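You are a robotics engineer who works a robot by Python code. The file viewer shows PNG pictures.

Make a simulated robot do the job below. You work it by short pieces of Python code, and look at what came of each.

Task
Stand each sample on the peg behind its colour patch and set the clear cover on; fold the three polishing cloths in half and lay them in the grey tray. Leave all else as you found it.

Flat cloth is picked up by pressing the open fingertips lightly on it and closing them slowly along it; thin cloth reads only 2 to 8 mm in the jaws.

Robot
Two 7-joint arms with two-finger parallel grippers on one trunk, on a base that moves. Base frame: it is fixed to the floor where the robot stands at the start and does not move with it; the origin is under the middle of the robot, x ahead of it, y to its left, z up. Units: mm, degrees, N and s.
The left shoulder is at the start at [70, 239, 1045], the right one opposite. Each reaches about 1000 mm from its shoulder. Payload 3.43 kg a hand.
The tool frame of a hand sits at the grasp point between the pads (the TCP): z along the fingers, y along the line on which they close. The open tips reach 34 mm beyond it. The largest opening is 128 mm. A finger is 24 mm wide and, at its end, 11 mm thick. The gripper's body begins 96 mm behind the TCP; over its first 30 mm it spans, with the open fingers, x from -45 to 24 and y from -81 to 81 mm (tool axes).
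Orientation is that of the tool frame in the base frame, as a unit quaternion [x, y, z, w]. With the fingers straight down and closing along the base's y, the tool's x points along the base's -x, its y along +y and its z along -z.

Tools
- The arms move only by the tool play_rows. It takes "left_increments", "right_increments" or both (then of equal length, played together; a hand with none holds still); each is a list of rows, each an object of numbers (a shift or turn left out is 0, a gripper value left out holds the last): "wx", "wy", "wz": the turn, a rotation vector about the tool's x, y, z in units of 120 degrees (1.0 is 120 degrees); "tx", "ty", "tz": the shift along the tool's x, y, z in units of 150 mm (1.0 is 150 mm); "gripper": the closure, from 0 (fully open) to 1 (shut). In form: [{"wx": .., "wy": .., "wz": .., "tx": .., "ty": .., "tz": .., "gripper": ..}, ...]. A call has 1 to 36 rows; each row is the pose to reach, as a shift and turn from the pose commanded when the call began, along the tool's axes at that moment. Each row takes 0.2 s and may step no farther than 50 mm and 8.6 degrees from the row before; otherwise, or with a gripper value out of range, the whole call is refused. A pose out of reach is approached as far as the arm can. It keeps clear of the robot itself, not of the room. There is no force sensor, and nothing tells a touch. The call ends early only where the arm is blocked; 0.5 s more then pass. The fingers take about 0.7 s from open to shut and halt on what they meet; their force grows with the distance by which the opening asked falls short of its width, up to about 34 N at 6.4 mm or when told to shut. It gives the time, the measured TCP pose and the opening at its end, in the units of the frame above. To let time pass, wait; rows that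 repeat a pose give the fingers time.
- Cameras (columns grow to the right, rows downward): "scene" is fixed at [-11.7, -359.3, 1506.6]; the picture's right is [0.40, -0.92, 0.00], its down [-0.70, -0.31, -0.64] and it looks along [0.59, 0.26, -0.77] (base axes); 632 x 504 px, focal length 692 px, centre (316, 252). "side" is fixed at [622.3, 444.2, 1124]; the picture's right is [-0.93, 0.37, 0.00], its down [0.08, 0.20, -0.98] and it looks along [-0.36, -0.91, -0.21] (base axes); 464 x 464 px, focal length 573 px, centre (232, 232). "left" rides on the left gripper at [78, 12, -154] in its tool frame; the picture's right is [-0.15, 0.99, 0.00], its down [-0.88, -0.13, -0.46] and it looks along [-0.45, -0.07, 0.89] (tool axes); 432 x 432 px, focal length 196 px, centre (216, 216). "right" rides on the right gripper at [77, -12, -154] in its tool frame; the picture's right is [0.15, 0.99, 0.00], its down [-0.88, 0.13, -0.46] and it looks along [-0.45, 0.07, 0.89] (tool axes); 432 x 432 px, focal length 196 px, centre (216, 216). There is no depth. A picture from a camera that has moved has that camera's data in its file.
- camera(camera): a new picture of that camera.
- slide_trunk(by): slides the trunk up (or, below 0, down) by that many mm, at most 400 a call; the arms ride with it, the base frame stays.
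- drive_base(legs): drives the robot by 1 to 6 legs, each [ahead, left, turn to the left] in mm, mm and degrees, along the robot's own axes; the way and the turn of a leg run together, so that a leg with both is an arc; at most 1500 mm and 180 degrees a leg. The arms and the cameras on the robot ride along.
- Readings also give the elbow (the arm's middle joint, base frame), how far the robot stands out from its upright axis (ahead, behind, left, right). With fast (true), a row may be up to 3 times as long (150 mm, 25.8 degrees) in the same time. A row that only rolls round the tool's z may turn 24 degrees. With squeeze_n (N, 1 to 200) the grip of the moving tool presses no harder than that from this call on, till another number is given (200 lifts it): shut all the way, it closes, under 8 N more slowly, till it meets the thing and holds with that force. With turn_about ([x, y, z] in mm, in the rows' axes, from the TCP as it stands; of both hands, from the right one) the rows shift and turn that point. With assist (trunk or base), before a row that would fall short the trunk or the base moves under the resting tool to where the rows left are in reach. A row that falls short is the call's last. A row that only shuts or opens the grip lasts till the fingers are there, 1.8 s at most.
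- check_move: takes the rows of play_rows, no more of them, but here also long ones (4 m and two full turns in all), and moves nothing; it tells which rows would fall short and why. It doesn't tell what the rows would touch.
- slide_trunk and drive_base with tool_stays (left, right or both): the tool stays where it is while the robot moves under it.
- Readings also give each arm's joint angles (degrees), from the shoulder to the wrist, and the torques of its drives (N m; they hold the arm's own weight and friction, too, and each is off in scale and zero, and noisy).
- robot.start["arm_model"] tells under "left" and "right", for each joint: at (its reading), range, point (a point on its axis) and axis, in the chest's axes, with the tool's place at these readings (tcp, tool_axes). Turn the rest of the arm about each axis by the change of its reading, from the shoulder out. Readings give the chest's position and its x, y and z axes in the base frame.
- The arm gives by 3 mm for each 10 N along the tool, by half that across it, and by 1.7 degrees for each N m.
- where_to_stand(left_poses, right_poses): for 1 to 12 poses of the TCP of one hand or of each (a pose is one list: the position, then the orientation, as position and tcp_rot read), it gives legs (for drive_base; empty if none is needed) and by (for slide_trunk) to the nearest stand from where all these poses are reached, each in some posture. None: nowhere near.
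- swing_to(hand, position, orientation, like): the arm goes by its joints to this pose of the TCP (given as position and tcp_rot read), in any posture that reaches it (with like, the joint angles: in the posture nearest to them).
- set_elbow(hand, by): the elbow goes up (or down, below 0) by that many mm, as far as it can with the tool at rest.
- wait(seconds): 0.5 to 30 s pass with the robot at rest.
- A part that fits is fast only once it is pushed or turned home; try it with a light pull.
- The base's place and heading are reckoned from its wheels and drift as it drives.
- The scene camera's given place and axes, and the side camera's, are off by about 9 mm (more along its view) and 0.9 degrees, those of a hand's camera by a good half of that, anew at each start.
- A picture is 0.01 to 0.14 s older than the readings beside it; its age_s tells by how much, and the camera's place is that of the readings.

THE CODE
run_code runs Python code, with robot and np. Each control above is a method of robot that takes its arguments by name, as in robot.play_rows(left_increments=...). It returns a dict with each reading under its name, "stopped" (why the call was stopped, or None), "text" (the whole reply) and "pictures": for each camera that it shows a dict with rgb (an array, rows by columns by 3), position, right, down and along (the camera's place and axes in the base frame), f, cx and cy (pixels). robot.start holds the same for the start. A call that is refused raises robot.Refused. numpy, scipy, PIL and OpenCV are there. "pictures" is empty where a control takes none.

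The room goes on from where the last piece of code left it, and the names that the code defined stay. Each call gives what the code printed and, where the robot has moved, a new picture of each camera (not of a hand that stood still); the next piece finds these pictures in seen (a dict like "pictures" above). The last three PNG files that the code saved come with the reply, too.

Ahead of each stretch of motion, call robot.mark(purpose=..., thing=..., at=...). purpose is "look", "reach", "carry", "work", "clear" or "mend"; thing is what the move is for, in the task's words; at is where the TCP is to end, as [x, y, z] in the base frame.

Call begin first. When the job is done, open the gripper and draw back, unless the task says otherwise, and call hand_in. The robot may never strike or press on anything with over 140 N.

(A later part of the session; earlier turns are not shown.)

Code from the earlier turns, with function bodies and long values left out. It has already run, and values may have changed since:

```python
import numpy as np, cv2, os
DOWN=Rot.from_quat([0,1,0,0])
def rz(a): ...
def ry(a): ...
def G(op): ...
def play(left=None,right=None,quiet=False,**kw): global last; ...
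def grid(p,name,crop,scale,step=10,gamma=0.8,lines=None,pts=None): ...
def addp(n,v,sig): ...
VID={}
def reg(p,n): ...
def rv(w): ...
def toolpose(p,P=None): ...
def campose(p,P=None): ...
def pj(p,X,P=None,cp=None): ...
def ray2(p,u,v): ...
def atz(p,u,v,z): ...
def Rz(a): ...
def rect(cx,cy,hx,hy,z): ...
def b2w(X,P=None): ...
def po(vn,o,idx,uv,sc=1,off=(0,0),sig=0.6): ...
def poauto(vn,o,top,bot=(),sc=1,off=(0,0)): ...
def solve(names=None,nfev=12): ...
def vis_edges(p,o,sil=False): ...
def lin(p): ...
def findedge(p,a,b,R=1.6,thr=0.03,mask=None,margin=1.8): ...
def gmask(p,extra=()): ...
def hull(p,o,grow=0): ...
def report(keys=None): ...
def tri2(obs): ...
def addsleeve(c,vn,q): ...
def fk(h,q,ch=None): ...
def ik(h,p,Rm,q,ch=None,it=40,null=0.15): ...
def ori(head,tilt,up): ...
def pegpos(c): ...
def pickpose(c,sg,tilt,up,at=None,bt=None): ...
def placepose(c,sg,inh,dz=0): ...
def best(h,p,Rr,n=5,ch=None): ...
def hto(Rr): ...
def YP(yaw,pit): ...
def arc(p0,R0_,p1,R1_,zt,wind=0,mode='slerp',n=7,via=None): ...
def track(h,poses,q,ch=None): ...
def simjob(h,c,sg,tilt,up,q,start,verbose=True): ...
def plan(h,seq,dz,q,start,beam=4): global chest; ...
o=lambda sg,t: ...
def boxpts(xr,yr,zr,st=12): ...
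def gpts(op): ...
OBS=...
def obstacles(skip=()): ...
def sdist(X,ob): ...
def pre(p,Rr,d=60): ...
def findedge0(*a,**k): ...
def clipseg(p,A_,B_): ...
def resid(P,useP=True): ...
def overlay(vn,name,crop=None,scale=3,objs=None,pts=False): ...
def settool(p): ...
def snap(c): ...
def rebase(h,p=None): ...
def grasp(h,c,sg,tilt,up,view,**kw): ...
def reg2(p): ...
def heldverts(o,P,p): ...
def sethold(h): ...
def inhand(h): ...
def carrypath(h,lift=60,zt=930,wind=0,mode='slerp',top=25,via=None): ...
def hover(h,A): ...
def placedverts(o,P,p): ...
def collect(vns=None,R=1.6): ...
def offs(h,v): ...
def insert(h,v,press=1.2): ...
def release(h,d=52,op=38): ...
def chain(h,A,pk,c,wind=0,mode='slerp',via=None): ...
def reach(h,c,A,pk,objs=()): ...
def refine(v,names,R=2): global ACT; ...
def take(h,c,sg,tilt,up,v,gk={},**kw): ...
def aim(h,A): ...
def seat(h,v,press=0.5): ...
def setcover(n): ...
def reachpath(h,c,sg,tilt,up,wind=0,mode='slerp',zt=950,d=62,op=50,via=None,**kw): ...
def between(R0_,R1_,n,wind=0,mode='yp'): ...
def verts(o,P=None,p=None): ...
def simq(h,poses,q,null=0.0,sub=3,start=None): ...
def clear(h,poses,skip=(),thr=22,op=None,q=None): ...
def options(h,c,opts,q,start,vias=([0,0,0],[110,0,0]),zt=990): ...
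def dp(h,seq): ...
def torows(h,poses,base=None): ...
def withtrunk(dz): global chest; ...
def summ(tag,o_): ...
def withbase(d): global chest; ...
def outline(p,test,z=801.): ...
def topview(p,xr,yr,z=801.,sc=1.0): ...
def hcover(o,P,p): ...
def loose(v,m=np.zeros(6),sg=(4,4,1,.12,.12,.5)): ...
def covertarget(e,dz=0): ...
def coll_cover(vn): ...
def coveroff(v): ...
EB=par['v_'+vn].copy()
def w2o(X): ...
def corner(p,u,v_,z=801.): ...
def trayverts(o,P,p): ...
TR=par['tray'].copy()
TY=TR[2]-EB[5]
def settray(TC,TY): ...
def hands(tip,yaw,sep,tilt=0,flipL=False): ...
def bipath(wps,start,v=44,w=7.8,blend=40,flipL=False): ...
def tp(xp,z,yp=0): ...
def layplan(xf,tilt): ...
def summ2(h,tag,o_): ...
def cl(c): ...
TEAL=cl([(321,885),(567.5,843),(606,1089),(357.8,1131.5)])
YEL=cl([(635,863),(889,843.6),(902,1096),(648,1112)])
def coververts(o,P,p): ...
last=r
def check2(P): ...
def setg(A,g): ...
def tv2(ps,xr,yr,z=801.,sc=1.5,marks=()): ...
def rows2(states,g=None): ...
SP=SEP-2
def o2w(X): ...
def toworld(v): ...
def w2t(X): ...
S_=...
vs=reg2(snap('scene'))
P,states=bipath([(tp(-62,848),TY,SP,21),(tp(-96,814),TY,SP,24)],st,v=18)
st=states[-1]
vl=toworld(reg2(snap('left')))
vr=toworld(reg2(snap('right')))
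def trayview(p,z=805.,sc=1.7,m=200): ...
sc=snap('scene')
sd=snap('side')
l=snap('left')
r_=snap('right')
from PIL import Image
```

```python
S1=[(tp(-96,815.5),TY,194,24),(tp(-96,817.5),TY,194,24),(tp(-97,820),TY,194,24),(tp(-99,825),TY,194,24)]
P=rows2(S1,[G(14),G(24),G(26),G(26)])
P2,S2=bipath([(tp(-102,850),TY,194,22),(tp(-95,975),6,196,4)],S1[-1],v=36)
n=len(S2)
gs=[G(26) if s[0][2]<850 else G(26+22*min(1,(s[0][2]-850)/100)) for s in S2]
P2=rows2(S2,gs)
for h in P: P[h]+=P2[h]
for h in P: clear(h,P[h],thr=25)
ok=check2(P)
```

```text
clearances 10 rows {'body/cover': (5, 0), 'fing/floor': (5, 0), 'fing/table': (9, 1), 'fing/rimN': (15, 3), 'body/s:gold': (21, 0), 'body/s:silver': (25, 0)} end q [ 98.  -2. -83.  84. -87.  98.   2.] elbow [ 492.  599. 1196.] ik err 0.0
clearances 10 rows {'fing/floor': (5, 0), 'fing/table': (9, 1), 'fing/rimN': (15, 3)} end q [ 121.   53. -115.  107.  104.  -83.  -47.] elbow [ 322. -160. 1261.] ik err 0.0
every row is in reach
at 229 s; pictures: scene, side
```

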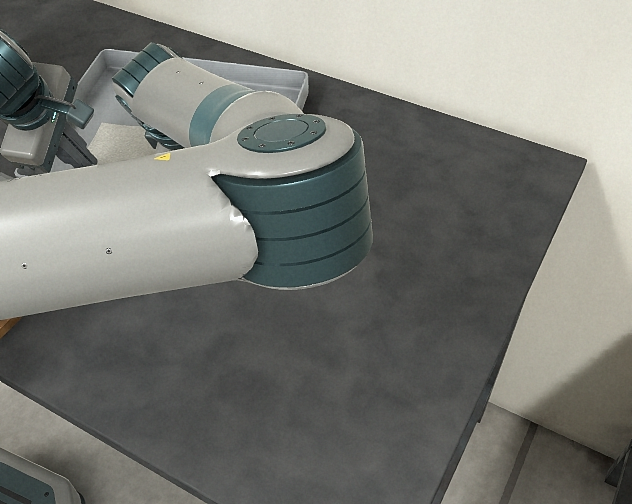

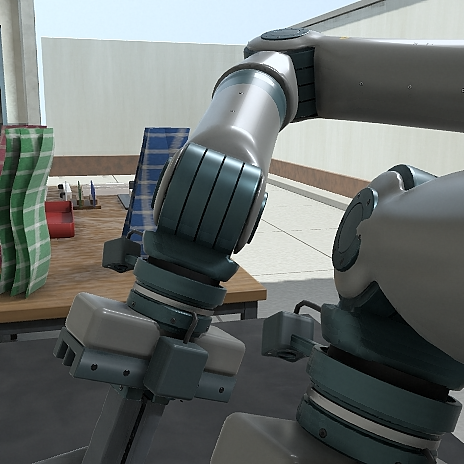

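```python
S1=[(tp(-96,815.5),TY,194,24),(tp(-96,817.5),TY,194,24),(tp(-97,820),TY,194,24),(tp(-99,826),TY,194,24),(tp(-101,837),TY,194,23),(tp(-102,856),TY,194,21),(tp(-101,882),TY,194,18),(tp(-100,898),TY,194,16)]
P=rows2(S1,[G(14),G(24),G(26),G(26),G(26),G(26),G(30),G(34)])
res=[clear(h,P[h],thr=12) for h in P]
robot.mark(purpose='clear',thing='white polishing cloth',at=[float(x) for x in P['left'][-1][0]])
r=play(**P);st=S1[-1]
l=toworld(reg2(snap('left')));r_=toworld(reg2(snap('right')))
Image.fromarray(np.hstack([l['rgb'],r_['rgb']])).resize((1728,864),Image.LANCZOS).save('lr.png')
Image.fromarray(np.hstack([trayview(l),trayview(r_)])).save('tv.png')
```

```text
clearances 8 rows {'body/cover': (5, 0), 'fing/floor': (5, 0), 'fing/table': (9, 1)} end q [  95.   -4.  -91.   96. -100.   94.   21.] elbow [ 494.  588. 1166.] ik err 0.0
clearances 8 rows {'fing/floor': (5, 0), 'fing/table': (9, 1)} end q [ 115.   60. -118.  118.   86.  -68.  -45.] elbow [ 299. -190. 1216.] ik err 0.0
t 231.1 stopped None
left [538.8, 265.1, 929.8] err [-1.4  0.7 -0.9] 0.5 open 34.0 q [95.1, -3.5, -91.1, 96.6, -100.4, 94.3, 21.3] elb [493.0, 589.0, 1168.0]
right [581.2, 74.3, 929.0] err [-0.5 -0.6 -1.7] 0.5 open 34.0 q [115.1, 60.5, -117.9, 118.7, 86.1, -67.3, -43.8] elb [295.0, -191.0, 1217.0]
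at 231 s; pictures: scene, right, left, side, lr.png, tv.png
```

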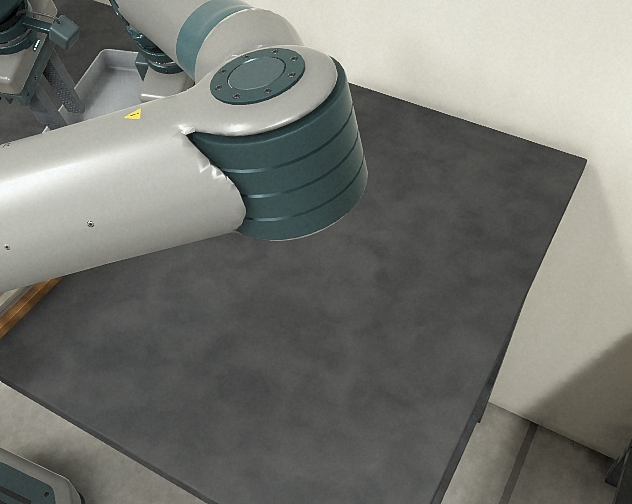

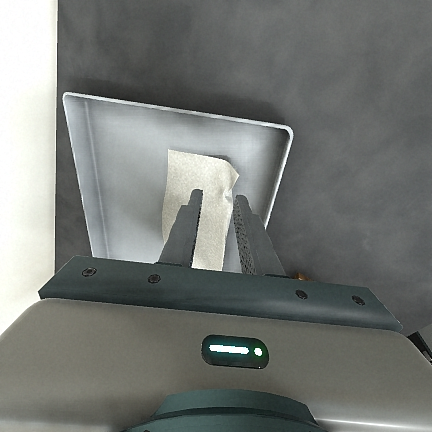

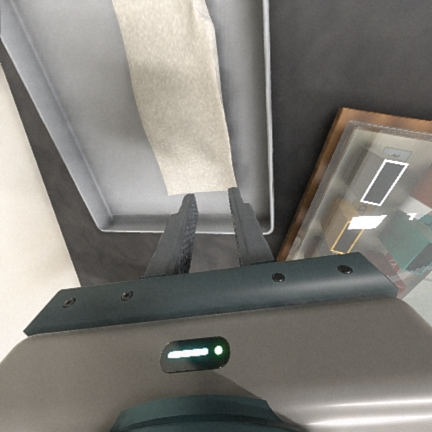

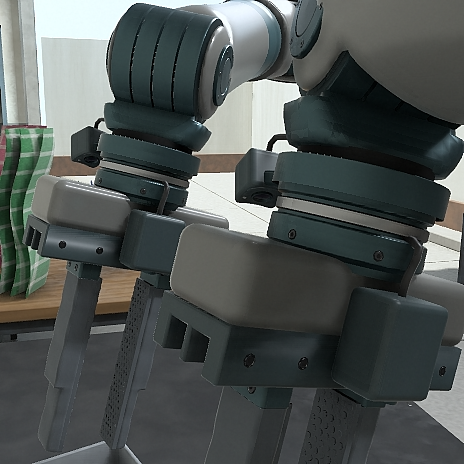

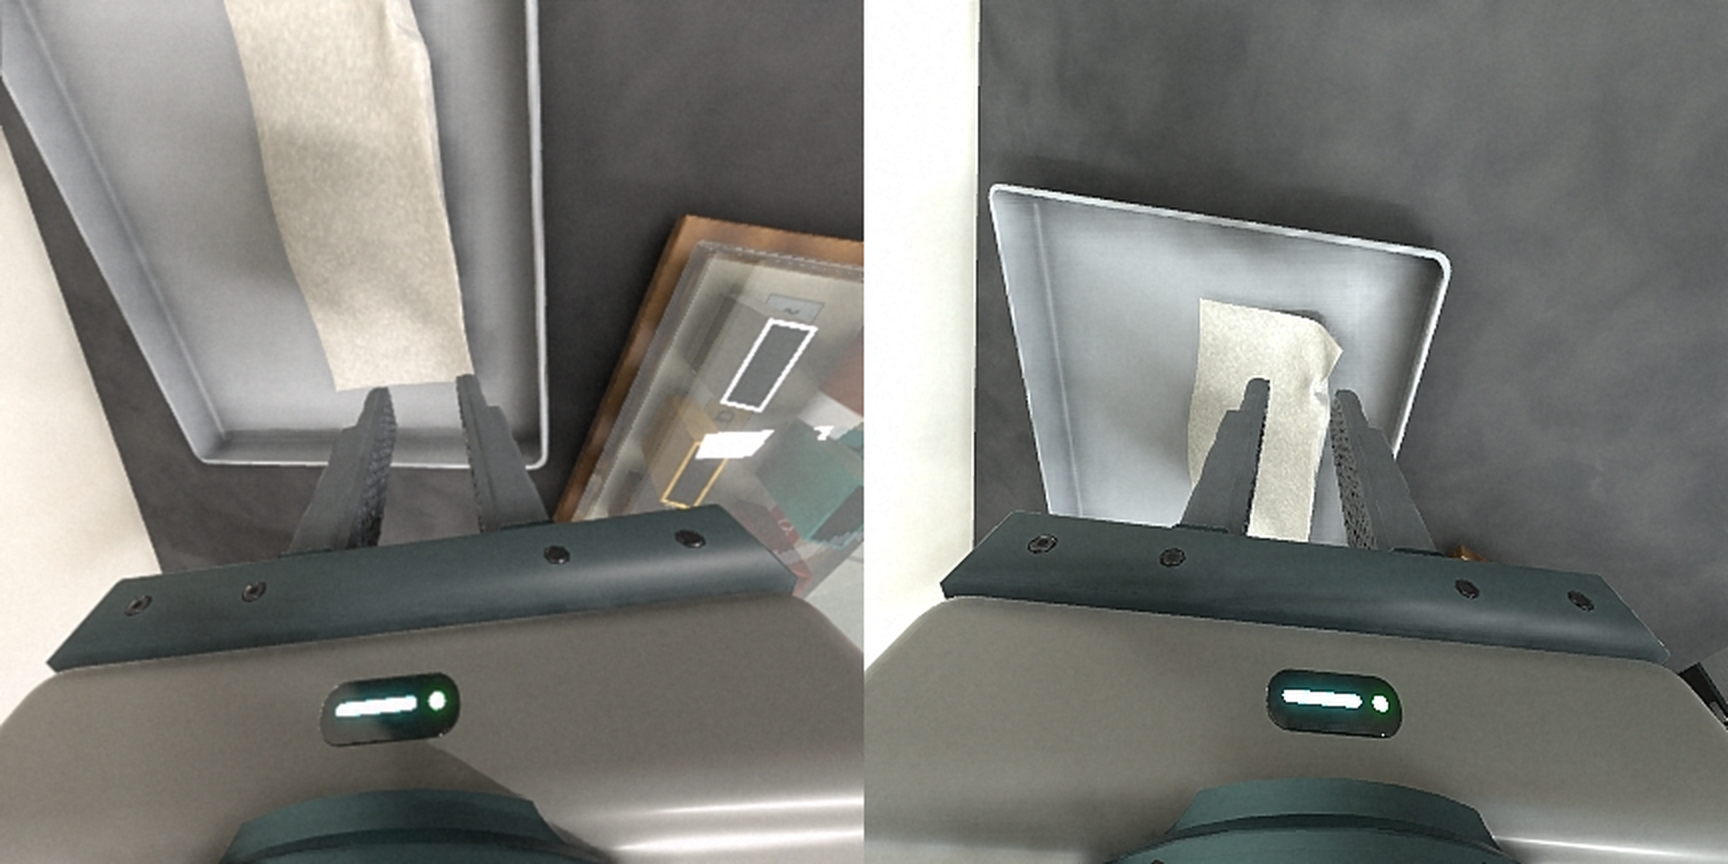

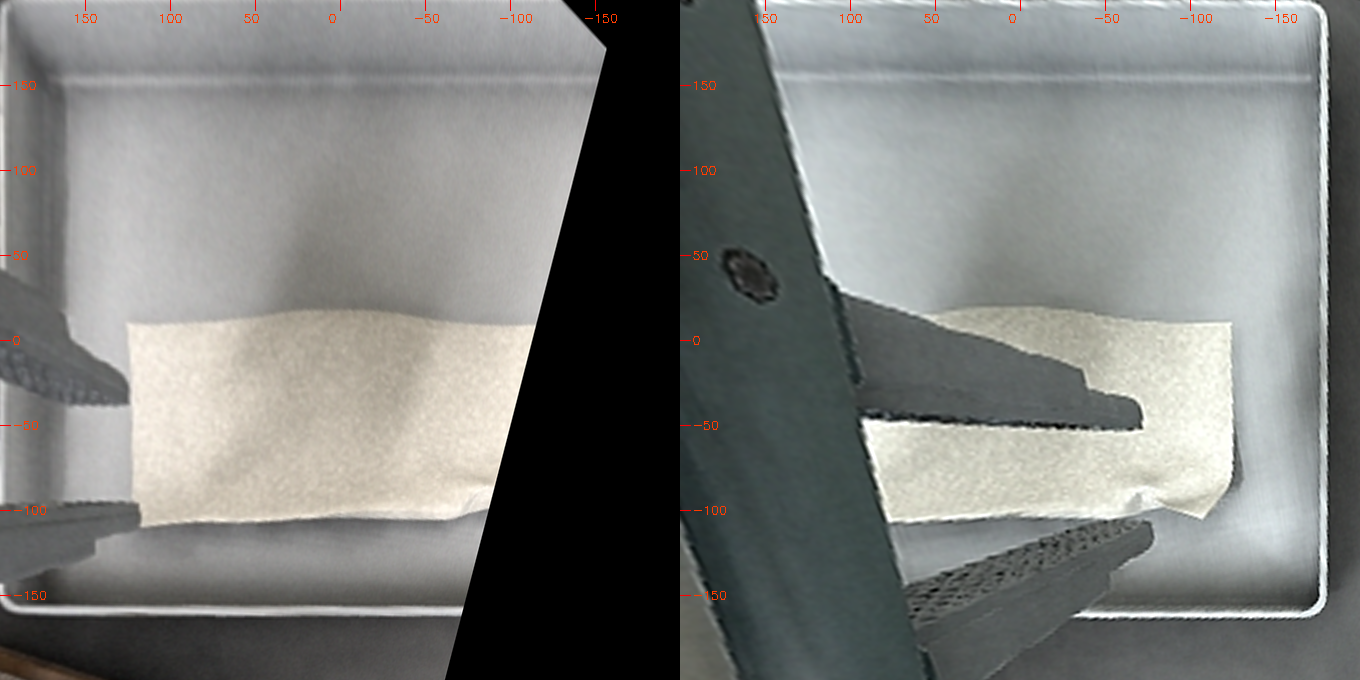

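```python
import time
time.sleep(2)
l=toworld(reg2(snap('left')));r_=toworld(reg2(snap('right')))
a=grid(r_,None,(150,130,260,240),7,10,gamma=1.6)
b=grid(l,None,(130,0,240,110),7,10,gamma=1.6)
Image.fromarray(np.hstack([a,b])).save('z.png')
overlay(l['id'],'ov.png',(0,0,432,330),3,objs=['cv:2','tr:0'])
print(l['id'],r_['id'])
```

```text
L78 R79
at 231 s; pictures: z.png, ov.png
```

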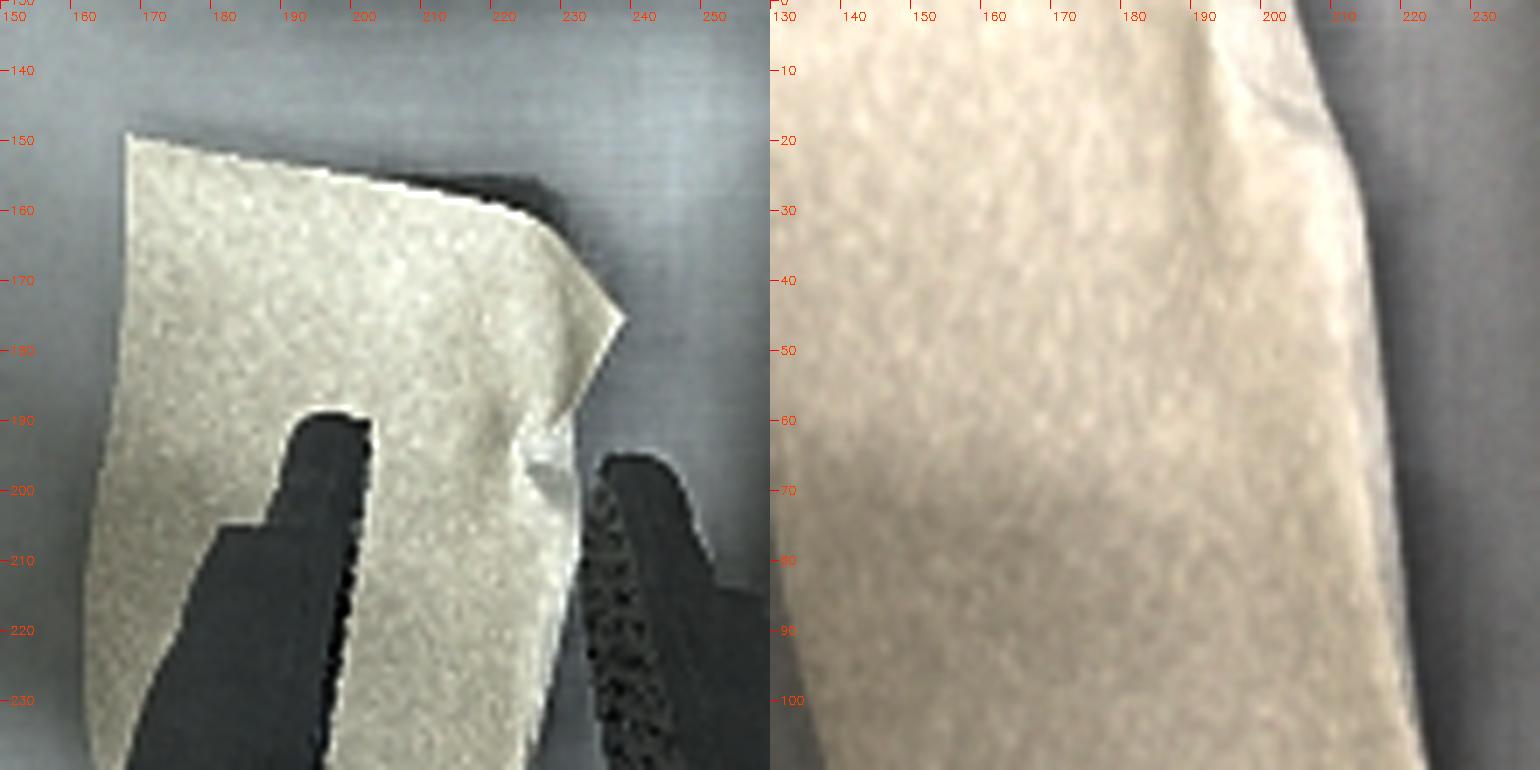

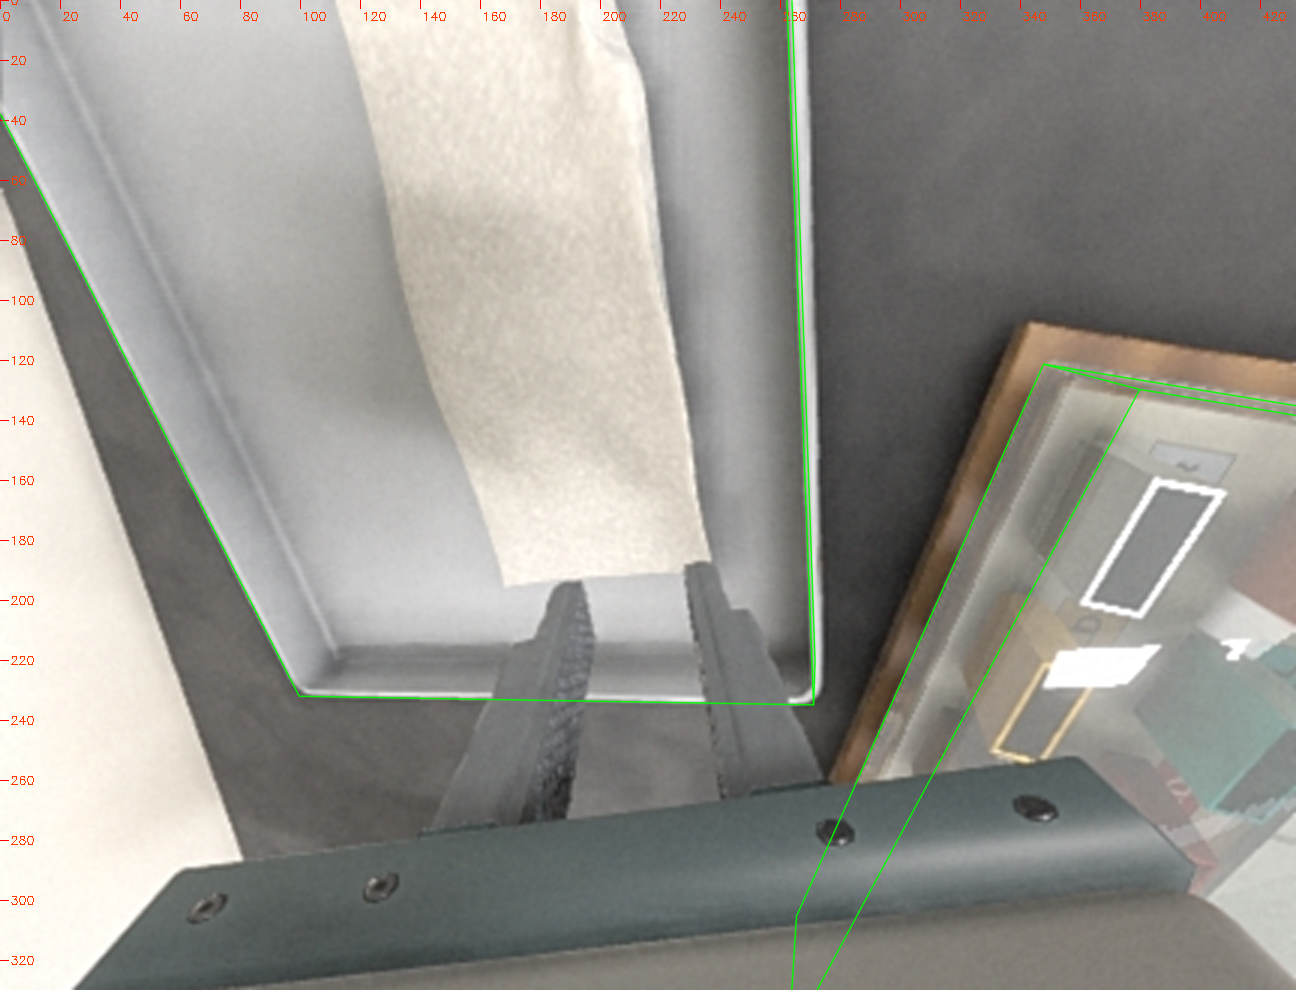

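```python
for nm,(u,v) in dict(free=(168,149),bend=(225,160),corner=(239,175.5),apex=(224,196),apex2=(229,190),fold=(233,205)).items():
    print(nm,[ (z,w2t(atz(r_,u,v,z))[:2].tolist()) for z in (805,815,825,835)])
for nm,(u,v) in dict(apex=(194,5),a2=(208,19),f=(215,35),f2=(220,80),fe=(236,188),fr=(168,195)).items():
    print('L',nm,[ (z,w2t(atz(l,u,v,z))[:2].tolist()) for z in (805,815,825,835)])
print(w2t(campose(l)[0]),w2t(campose(r_)[0]))
```

```text
free [(805, [10.7, -124.3]), (815, [5.2, -126.3]), (825, [-0.2, -128.3]), (835, [-5.6, -130.2])]
bend [(805, [-80.4, -124.6]), (815, [-82.6, -126.6]), (825, [-84.8, -128.6]), (835, [-87.0, -130.5])]
corner [(805, [-104.6, -106.8]), (815, [-105.9, -109.4]), (825, [-107.3, -112.0]), (835, [-108.6, -114.5])]
apex [(805, [-87.6, -70.3]), (815, [-89.5, -74.2]), (825, [-91.4, -78.1]), (835, [-93.4, -82.0])]
apex2 [(805, [-93.7, -81.7]), (815, [-95.4, -85.2]), (825, [-97.1, -88.7]), (835, [-98.9, -92.2])]
fold [(805, [-104.1, -59.1]), (815, [-105.5, -63.4]), (825, [-106.8, -67.7]), (835, [-108.1, -71.9])]
L apex [(805, [-86.6, -86.8]), (815, [-89.7, -82.9]), (825, [-92.7, -79.1]), (835, [-95.8, -75.3])]
L a2 [(805, [-99.6, -72.6]), (815, [-102.2, -69.3]), (825, [-104.8, -66.0]), (835, [-107.4, -62.6])]
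L f [(805, [-105.0, -58.2]), (815, [-107.4, -55.5]), (825, [-109.8, -52.7]), (835, [-112.2, -49.9])]
L f2 [(805, [-104.3, -17.3]), (815, [-106.7, -16.0]), (825, [-109.1, -14.7]), (835, [-111.5, -13.5])]
L fe [(805, [-107.9, 118.9]), (815, [-110.2, 115.2]), (825, [-112.4, 111.5]), (835, [-114.7, 107.8])]
L fr [(805, [10.2, 124.4]), (815, [3.6, 120.5]), (825, [-3.0, 116.6]), (835, [-9.6, 112.7])]
[-169.9   17.8 1077.9] [-141.7 -179.5 1085.6]
at 231 s; pictures: none, as the robot has not moved
```

```python
def one(h,xp,yp,z,tilt,yaw=None):
    Rr=rz(TY if yaw is None else yaw)*ry(-tilt)*rz(90)*DOWN
    return tp(xp,z,yp)-34*Rr.as_matrix()[:,2],Rr
W=[(-92,-95,886,15,G(20)),(-76,-92,862,14,G(4)),(-66,-90,838,12,G(4)),(-66,-89,823,12,G(4)),(-74,-89,815,12,G(4)),(-85,-89,811.5,12,G(4)),(-96,-89,809.5,12,G(4)),(-106,-90,808.5,12,G(4)),(-108,-90,808.5,12,G(4)),(-109,-90,813,12,G(4)),(-108,-92,832,13,G(4)),(-104,-95,868,15,G(16)),(-100,-97,898,16,G(34))]
A=[(*one('right',*w[:4]),w[4]) for w in W]
res=clear('right',A,thr=25)
ok=check2({'right':A})
print(ok)
```

```text
clearances 13 rows {'fing/floor': (3, 8), 'fing/table': (6, 7), 'fing/rimN': (21, 9)} end q [ 115.   60. -118.  118.   87.  -67.  -45.] elbow [ 299. -190. 1217.] ik err 0.0
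every row is in reach
True
at 231 s; pictures: scene, side
```

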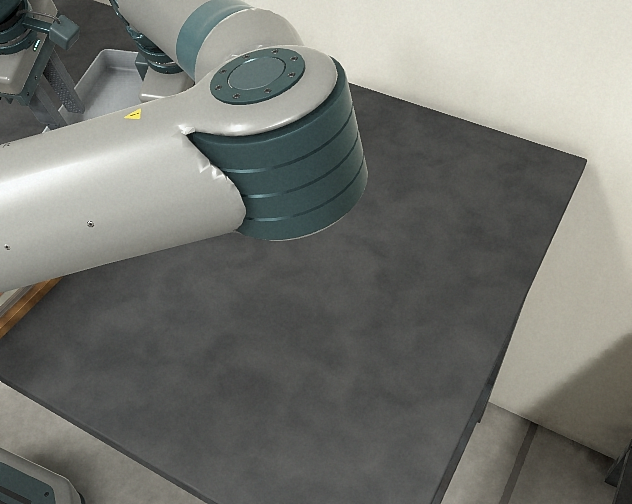

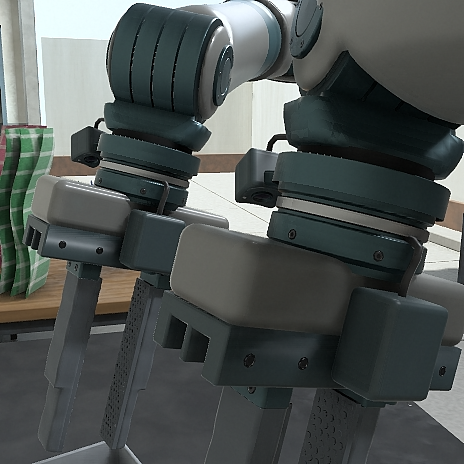

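```python
W=[(-92,-95,886,15,G(20)),(-76,-92,862,14,G(4)),(-66,-90,838,12,G(4)),(-66,-89,823,12,G(4)),(-74,-89,815.5,12,G(4)),(-85,-89,812,12,G(4)),(-96,-89,810.3,12,G(4)),(-105,-90,809.5,12,G(4)),(-108,-90,809.5,12,G(4)),(-109,-90,814,12,G(4)),(-108,-92,832,13,G(4)),(-104,-95,868,15,G(16)),(-100,-97,898,16,G(34))]
A=[(*one('right',*w[:4]),w[4]) for w in W]
robot.mark(purpose='work',thing='white polishing cloth: smooth the fold',at=[float(x) for x in A[8][0]])
r=play(right=A[:9])
r0_=toworld(reg2(snap('right')))
robot.mark(purpose='clear',thing='white polishing cloth',at=[float(x) for x in A[-1][0]])
r=play(right=A[9:])
l=toworld(reg2(snap('left')));r_=toworld(reg2(snap('right')))
a=grid(r0_,None,(130,120,260,250),5,10,gamma=1.6);b=grid(r_,None,(140,120,270,250),5,10,gamma=1.6)
Image.fromarray(np.hstack([a,b])).save('z.png')
Image.fromarray(np.hstack([trayview(l),trayview(r_)])).save('tv.png')
```

```text
t 233.3 stopped None
left [538.9, 264.9, 930.3] err [-1.3  0.5 -0.4] 0.5 open 34.0 q [95.0, -3.5, -91.1, 96.5, -100.4, 94.2, 21.3] elb [493.0, 589.0, 1168.0]
right [574.2, 80.7, 841.9] err [-0.4  0.2 -0.9] 0.4 open 4.0 q [106.1, 57.6, -120.8, 116.9, 80.3, -62.5, -40.7] elb [323.0, -179.0, 1186.0]
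t 234.6 stopped None
left [539.0, 265.1, 930.3] err [-1.2  0.7 -0.4] 0.5 open 34.0 q [95.1, -3.5, -91.0, 96.5, -100.3, 94.3, 21.2] elb [493.0, 589.0, 1168.0]
right [581.4, 75.1, 929.2] err [-0.3  0.2 -1.5] 0.3 open 34.0 q [115.8, 60.1, -118.9, 118.6, 86.4, -67.1, -43.8] elb [296.0, -190.0, 1220.0]
at 235 s; pictures: scene, side, z.png, tv.png
```

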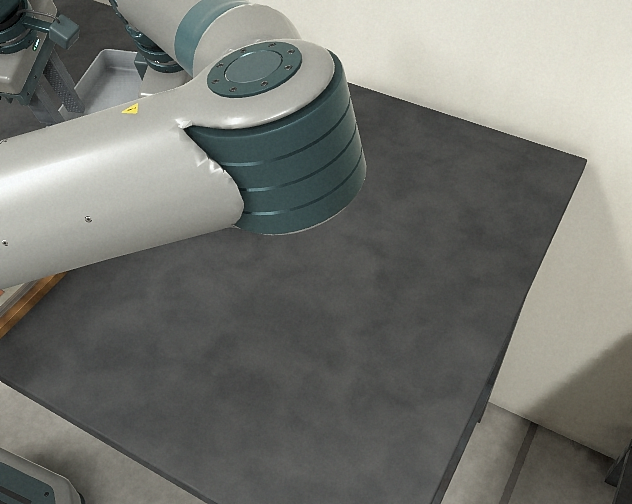

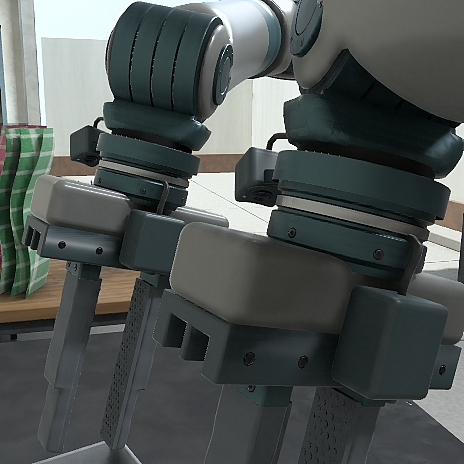

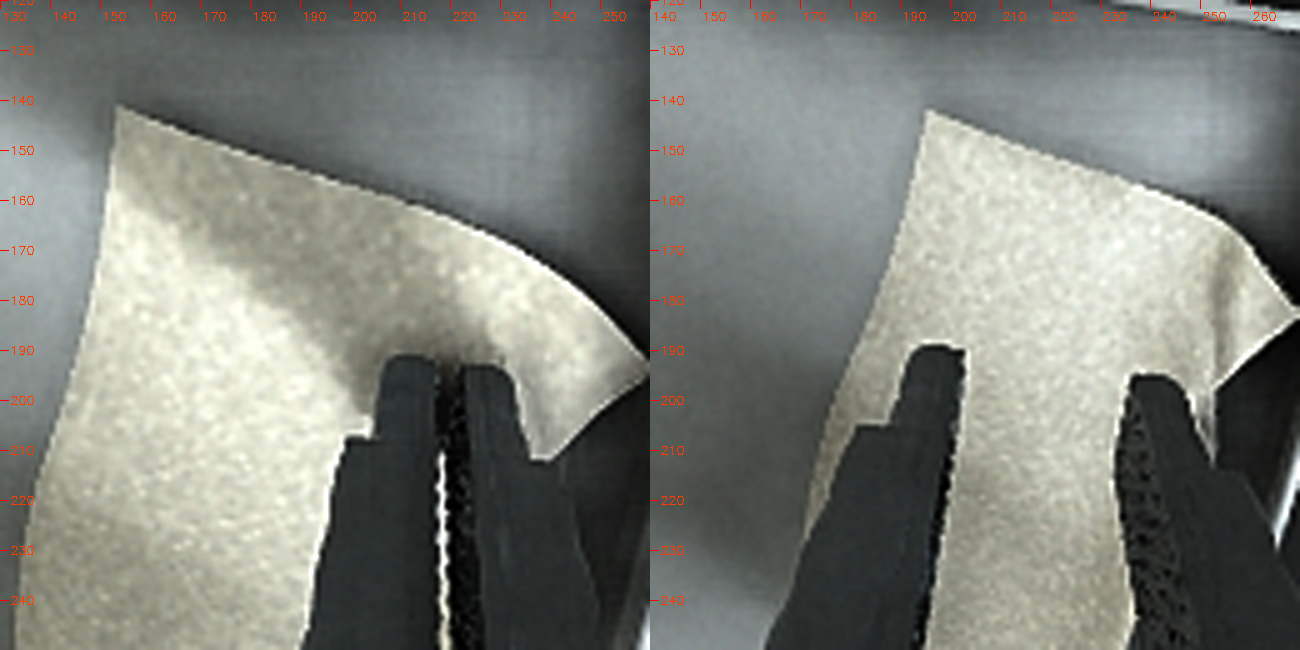

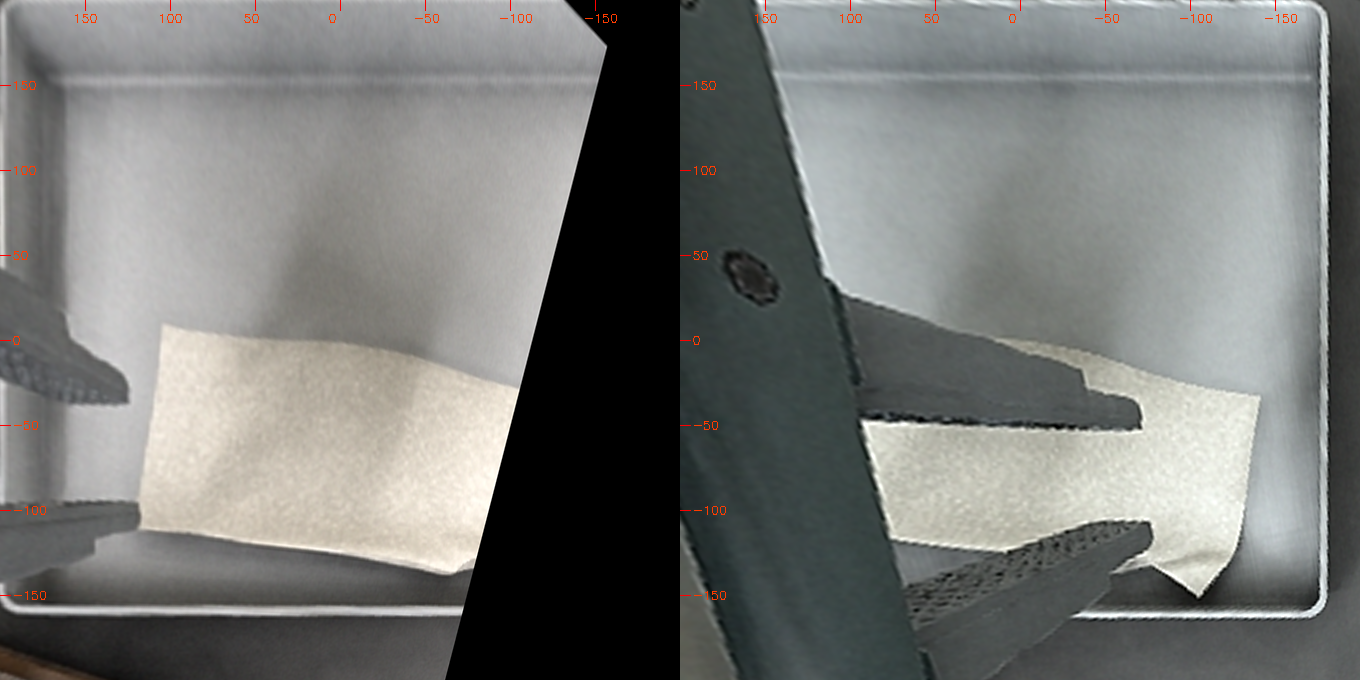

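```python
a=grid(r_,None,(180,130,290,240),7,10,gamma=1.6)
b=grid(l,None,(140,0,250,110),7,10,gamma=1.6)
Image.fromarray(np.hstack([a,b])).save('z.png')
print(l['id'],r_['id'],r0_['id'])
```

```text
L81 R82 R80
at 235 s; pictures: z.png
```

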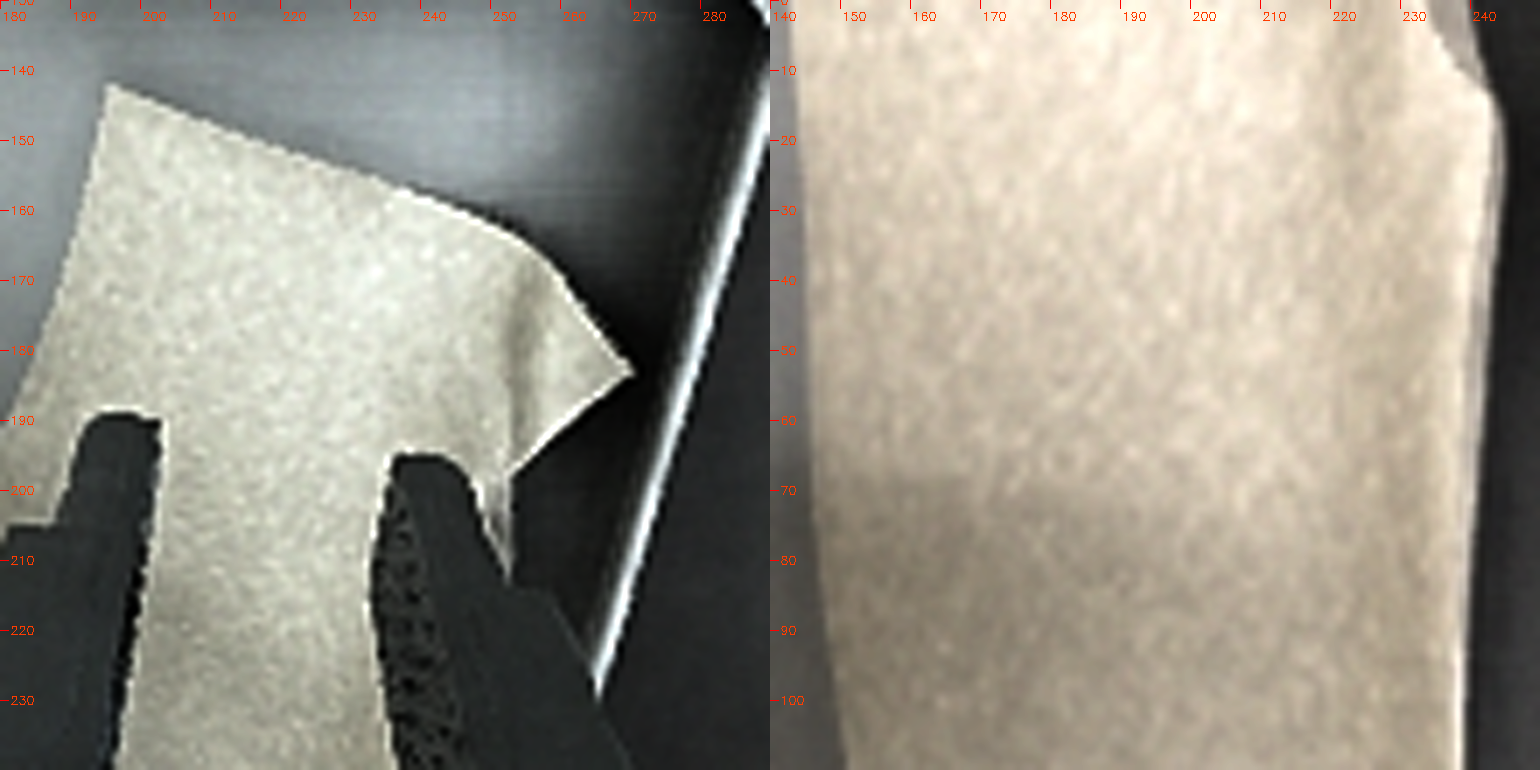

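```python
print(TEAL,YEL)
TE=w2o([TEAL[0][0],TEAL[0][1],0]);TEy=TEAL[1]-EB[5];print(TE,TEy)
def layplan(xe,zend=816,t0=12,t1=28,sep=194,zh=922,yp=0):
    xh=xe+168
    S=[(tp(xh+dx,z+(zh-922),yp),TY,sep,t0+(t1-t0)*f) for dx,z,f in[(-6,916,0),(-16,909,.03),(-30,905,.08),(-46,902,.15),(-62,898,.24),(-76,892,.33),(-88,885,.42)]]
    _,S2=bipath([(tp(xh-134,848+(zend-814),yp),TY,sep,t0+(t1-t0)*.78),(tp(xe,zend,yp),TY,sep,t1)],S[-1],v=22,blend=20)
    return (tp(xh,zh,yp),TY,sep,t0),S+S2
def simcycle(c,cy,d1,d2,xe,t1,st0,q0,verbose=True,d0=(0,0)):
    d1=np.r_[d1,0.];d2=np.r_[d2,0.];d0=np.r_[d0,0.];q=dict(q0)
    withbase(d1)
    s=(st0[0]+d1-d0,)+tuple(st0[1:])
    hov,SL=layplan(xe,t1=t1)
    segs=[('approach',[((c*[1,1,0]+s[0]*[1,1,0])/2+[0,0,930],(cy+s[1])/2,196,s[3]/2),(c*[1,1,0]+[0,0,880],cy,196,0),(c*[1,1,0]+[0,0,799],cy,196,0)]),('lift',[(c*[1,1,0]+[0,0,960],cy,194,0)]),('carry',[(hov[0]*[1,1,0]+[0,0,975]+d1-d2,TY,194,12)])]
    for tag,w in segs:
        P,S=bipath(w,s);s=S[-1]
        for h in P:
            o_=simq(h,P[h],q[h]);q[h]=o_[-1][0];summ2(h,tag,o_)
    withbase(d2);s=(s[0]-d1+d2,)+tuple(s[1:])
    P,S=bipath([hov],s);P=rows2(S+SL)
    for h in P:
        o_=simq(h,P[h],q[h]);summ2(h,'lay',o_);clear(h,P[h],q=q[h],op=26,thr=30);q[h]=o_[-1][0]
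    withbase(None);return SL[-1],q
q0={h:np.array(last[h+'_joint angles']) for h in('left','right')}
for d1,d2 in[((40,450),(60,-60)),((20,480),(40,-20))]:
    print(d1,d2);e=simcycle(TE,TEy,d1,d2,-52,30,st,q0)
```

```text
(array([463.075, 987.125,   0.   ]), np.float64(-9.693178261463917)) (array([768.5 , 978.65,   0.  ]), np.float64(-3.986214626302321))
[459.68275488 992.43911473   0.        ] -9.32066368239458
(40, 450) (60, -60)
   left approach 14 err 0 margin 10 j 4 [ 81.  52. -91. 134. -99.  88. -18.] [ 391. 1416. 1087.]
   right approach 14 err 0 margin 16 j 4 [ 104.    5. -115.  122.   90.  -63.   33.] [ 533.  608. 1223.]
   left lift 5 err 0 margin 9 j 4 [ 98.  52. -81. 132. -76.  98. -18.] [ 395. 1412. 1177.]
   right lift 5 err 0 margin 22 j 4 [ 118.   10. -101.  120.  112.  -72.   24.] [ 495.  576. 1323.]
   left carry 12 err 0 margin 14 j 4 [100.   6. -88.  74. -94.  93. -10.] [ 533. 1110. 1202.]
   right carry 12 err 0 margin 24 j 4 [ 109.   34. -106.   82.  100.  -78.  -56.] [ 469.  403. 1244.]
   left lay 17 err 0 margin 19 j 6 [  90.    1. -103.  113. -120.   96.   36.] [ 559.  564. 1122.]
clearances 17 rows {'fing/floor': (1, 16), 'fing/table': (4, 16), 'body/cover': (19, 16)} end q [  90.    1. -103.  113. -120.   96.   36.] elbow [ 559.  564. 1122.] ik err 0.0
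   right lay 17 err 0 margin 13 j 4 [  98.   58. -115.  131.   51.  -62.  -17.] [ 386. -242. 1149.]
clearances 17 rows {'fing/floor': (1, 16), 'fing/table': (4, 16)} end q [  98.   58. -115.  131.   51.  -62.  -17.] elbow [ 386. -242. 1149.] ik err 0.0
(20, 480) (40, -20)
   left approach 13 err 0 margin 13 j 4 [ 82.  47. -91. 130. -99.  88. -17.] [ 400. 1418. 1086.]
   right approach 13 err 0 margin 17 j 4 [ 104.   10. -116.  122.   90.  -63.   28.] [ 511.  601. 1221.]
   left lift 5 err 0 margin 13 j 4 [ 98.  46. -82. 128. -77.  97. -16.] [ 403. 1414. 1179.]
   right lift 5 err 0 margin 21 j 4 [ 118.   14. -103.  121.  111.  -72.   19.] [ 471.  572. 1321.]
   left carry 12 err 0 margin 17 j 4 [100.  -1. -88.  63. -94.  93. -14.] [ 512. 1088. 1202.]
   right carry 12 err 0 margin 24 j 4 [ 109.   36. -107.   76.  101.  -78.  -63.] [ 445.  424. 1239.]
   left lay 17 err 0 margin 19 j 2 [  91.   -4. -103.  105. -119.   93.   33.] [ 536.  569. 1127.]
clearances 17 rows {'fing/floor': (1, 16), 'fing/table': (4, 16), 'body/cover': (19, 16)} end q [  91.   -4. -103.  105. -119.   93.   33.] elbow [ 536.  569. 1127.] ik err 0.0
   right lay 17 err 0 margin 17 j 4 [  98.   62. -115.  127.   54.  -58.  -26.] [ 340. -219. 1149.]
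clearances 17 rows {'fing/floor': (1, 16), 'fing/table': (4, 16)} end q [  98.   62. -115.  127.   54.  -58.  -26.] elbow [ 340. -219. 1149.] ik err 0.0
at 235 s; pictures: none, as the robot has not moved
```

```python
print({k:v for k,v in last.items() if 'out' in k or 'base' in k})
X=np.array([400,1450,1000.]);c=[]
for n,p in VID.items():
    o_,Rc=campose(p);Y=(X-o_)@Rc
    if Y[2]>50:
        u=pj(p,X)
        if 0<u[0]<p['rgb'].shape[1] and 0<u[1]<p['rgb'].shape[0] and gmask(p)[int(u[1]),int(u[0])]==0: c.append(n)
X2=np.array([400,1500,800.]);c2=[]
for n,p in VID.items():
    o_,Rc=campose(p);Y=(X2-o_)@Rc
    if Y[2]>50:
        u=pj(p,X2)
        if 0<u[0]<p['rgb'].shape[1] and 0<u[1]<p['rgb'].shape[0] and gmask(p)[int(u[1]),int(u[0])]==0: c2.append(n)
print(c,c2)
ims=[]
for n in (c+[x for x in c2 if x not in c])[:6]:
    p=VID[n];im=grid(p,None,(0,0,432,432),1.5,0,pts=[pj(p,X),pj(p,X2)]);cv2.putText(im,n,(10,640),0,1,(255,0,0),2);ims.append(im)
while len(ims)<6: ims.append(np.zeros((648,648,3),np.uint8))
Image.fromarray(np.vstack([np.hstack(ims[:3]),np.hstack(ims[3:])])).save('z.png')
```

```text
{"right joints allow a turn about the tool's z of": [210.0, -120.0], 'stands out': [620.0, 300.0, 300.0, 680.0]}
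[] ['L2']
at 235 s; pictures: z.png
```

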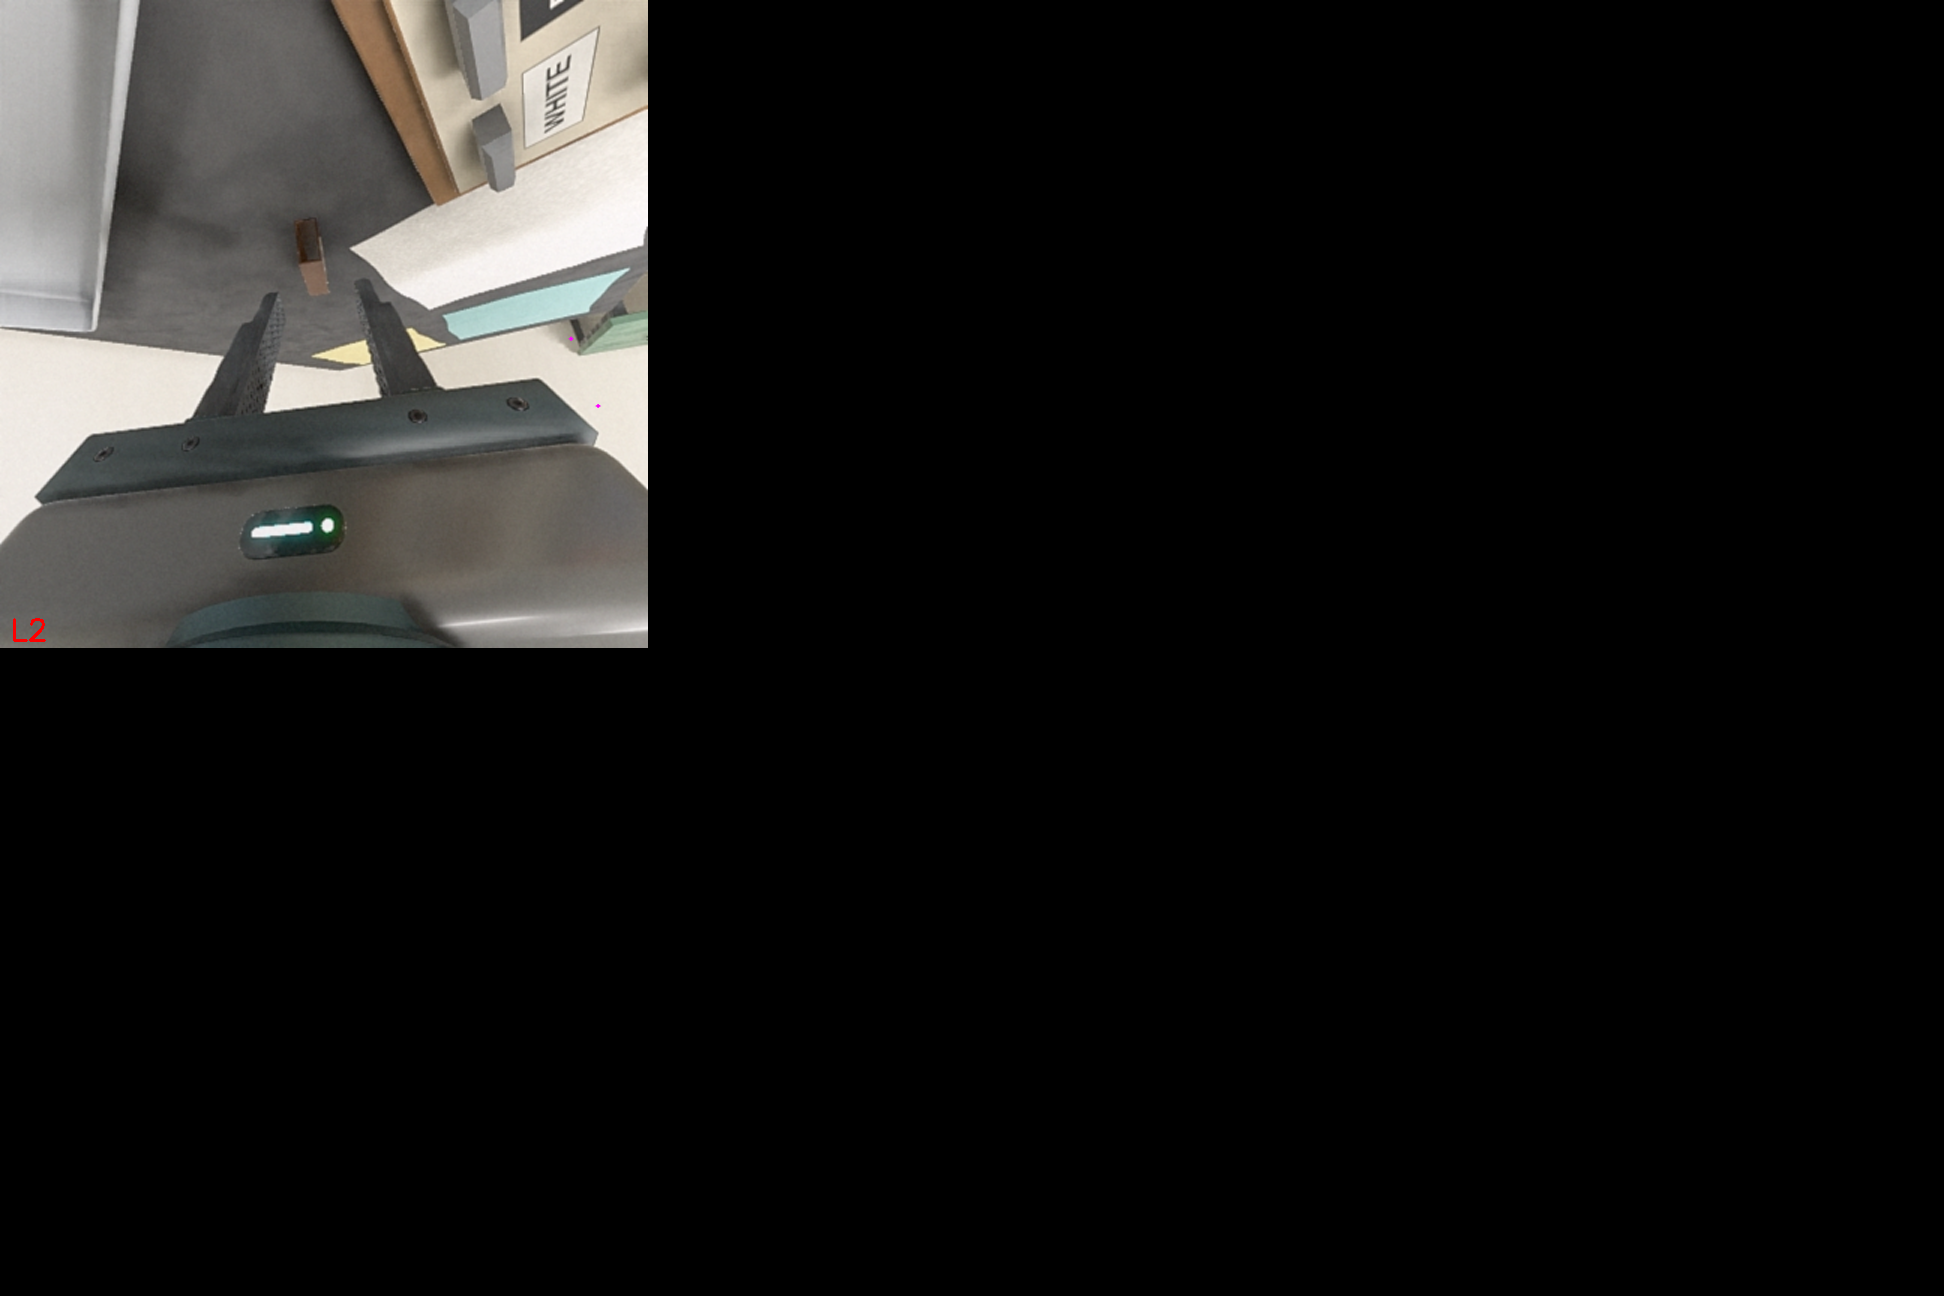

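```python
p=VID['L2'];grid(p,'z.png',(350,160,432,260),10,10)
print(campose(p)[0])
for nm,(u,v) in dict(farcorner=(386.5,235),near=(410,210),leg=(384,214),floorwall=(395,211)).items():
    print(nm,[atz(p,u,v,z).round().tolist() for z in (0,700,800,900)])
```

```text
[424.3794268  320.18942962 952.11023667]
farcorner [[143.0, 10860.0, 0.0], [350.0, 3111.0, 700.0], [379.0, 2004.0, 800.0], [409.0, 897.0, 900.0]]
near [[-257.0, 6128.0, 0.0], [244.0, 1858.0, 700.0], [315.0, 1248.0, 800.0], [387.0, 638.0, 900.0]]
leg [[182.0, 5882.0, 0.0], [360.0, 1793.0, 700.0], [386.0, 1209.0, 800.0], [411.0, 625.0, 900.0]]
floorwall [[-2.0, 5827.0, 0.0], [312.0, 1778.0, 700.0], [356.0, 1200.0, 800.0], [401.0, 622.0, 900.0]]
at 235 s; pictures: z.png
```

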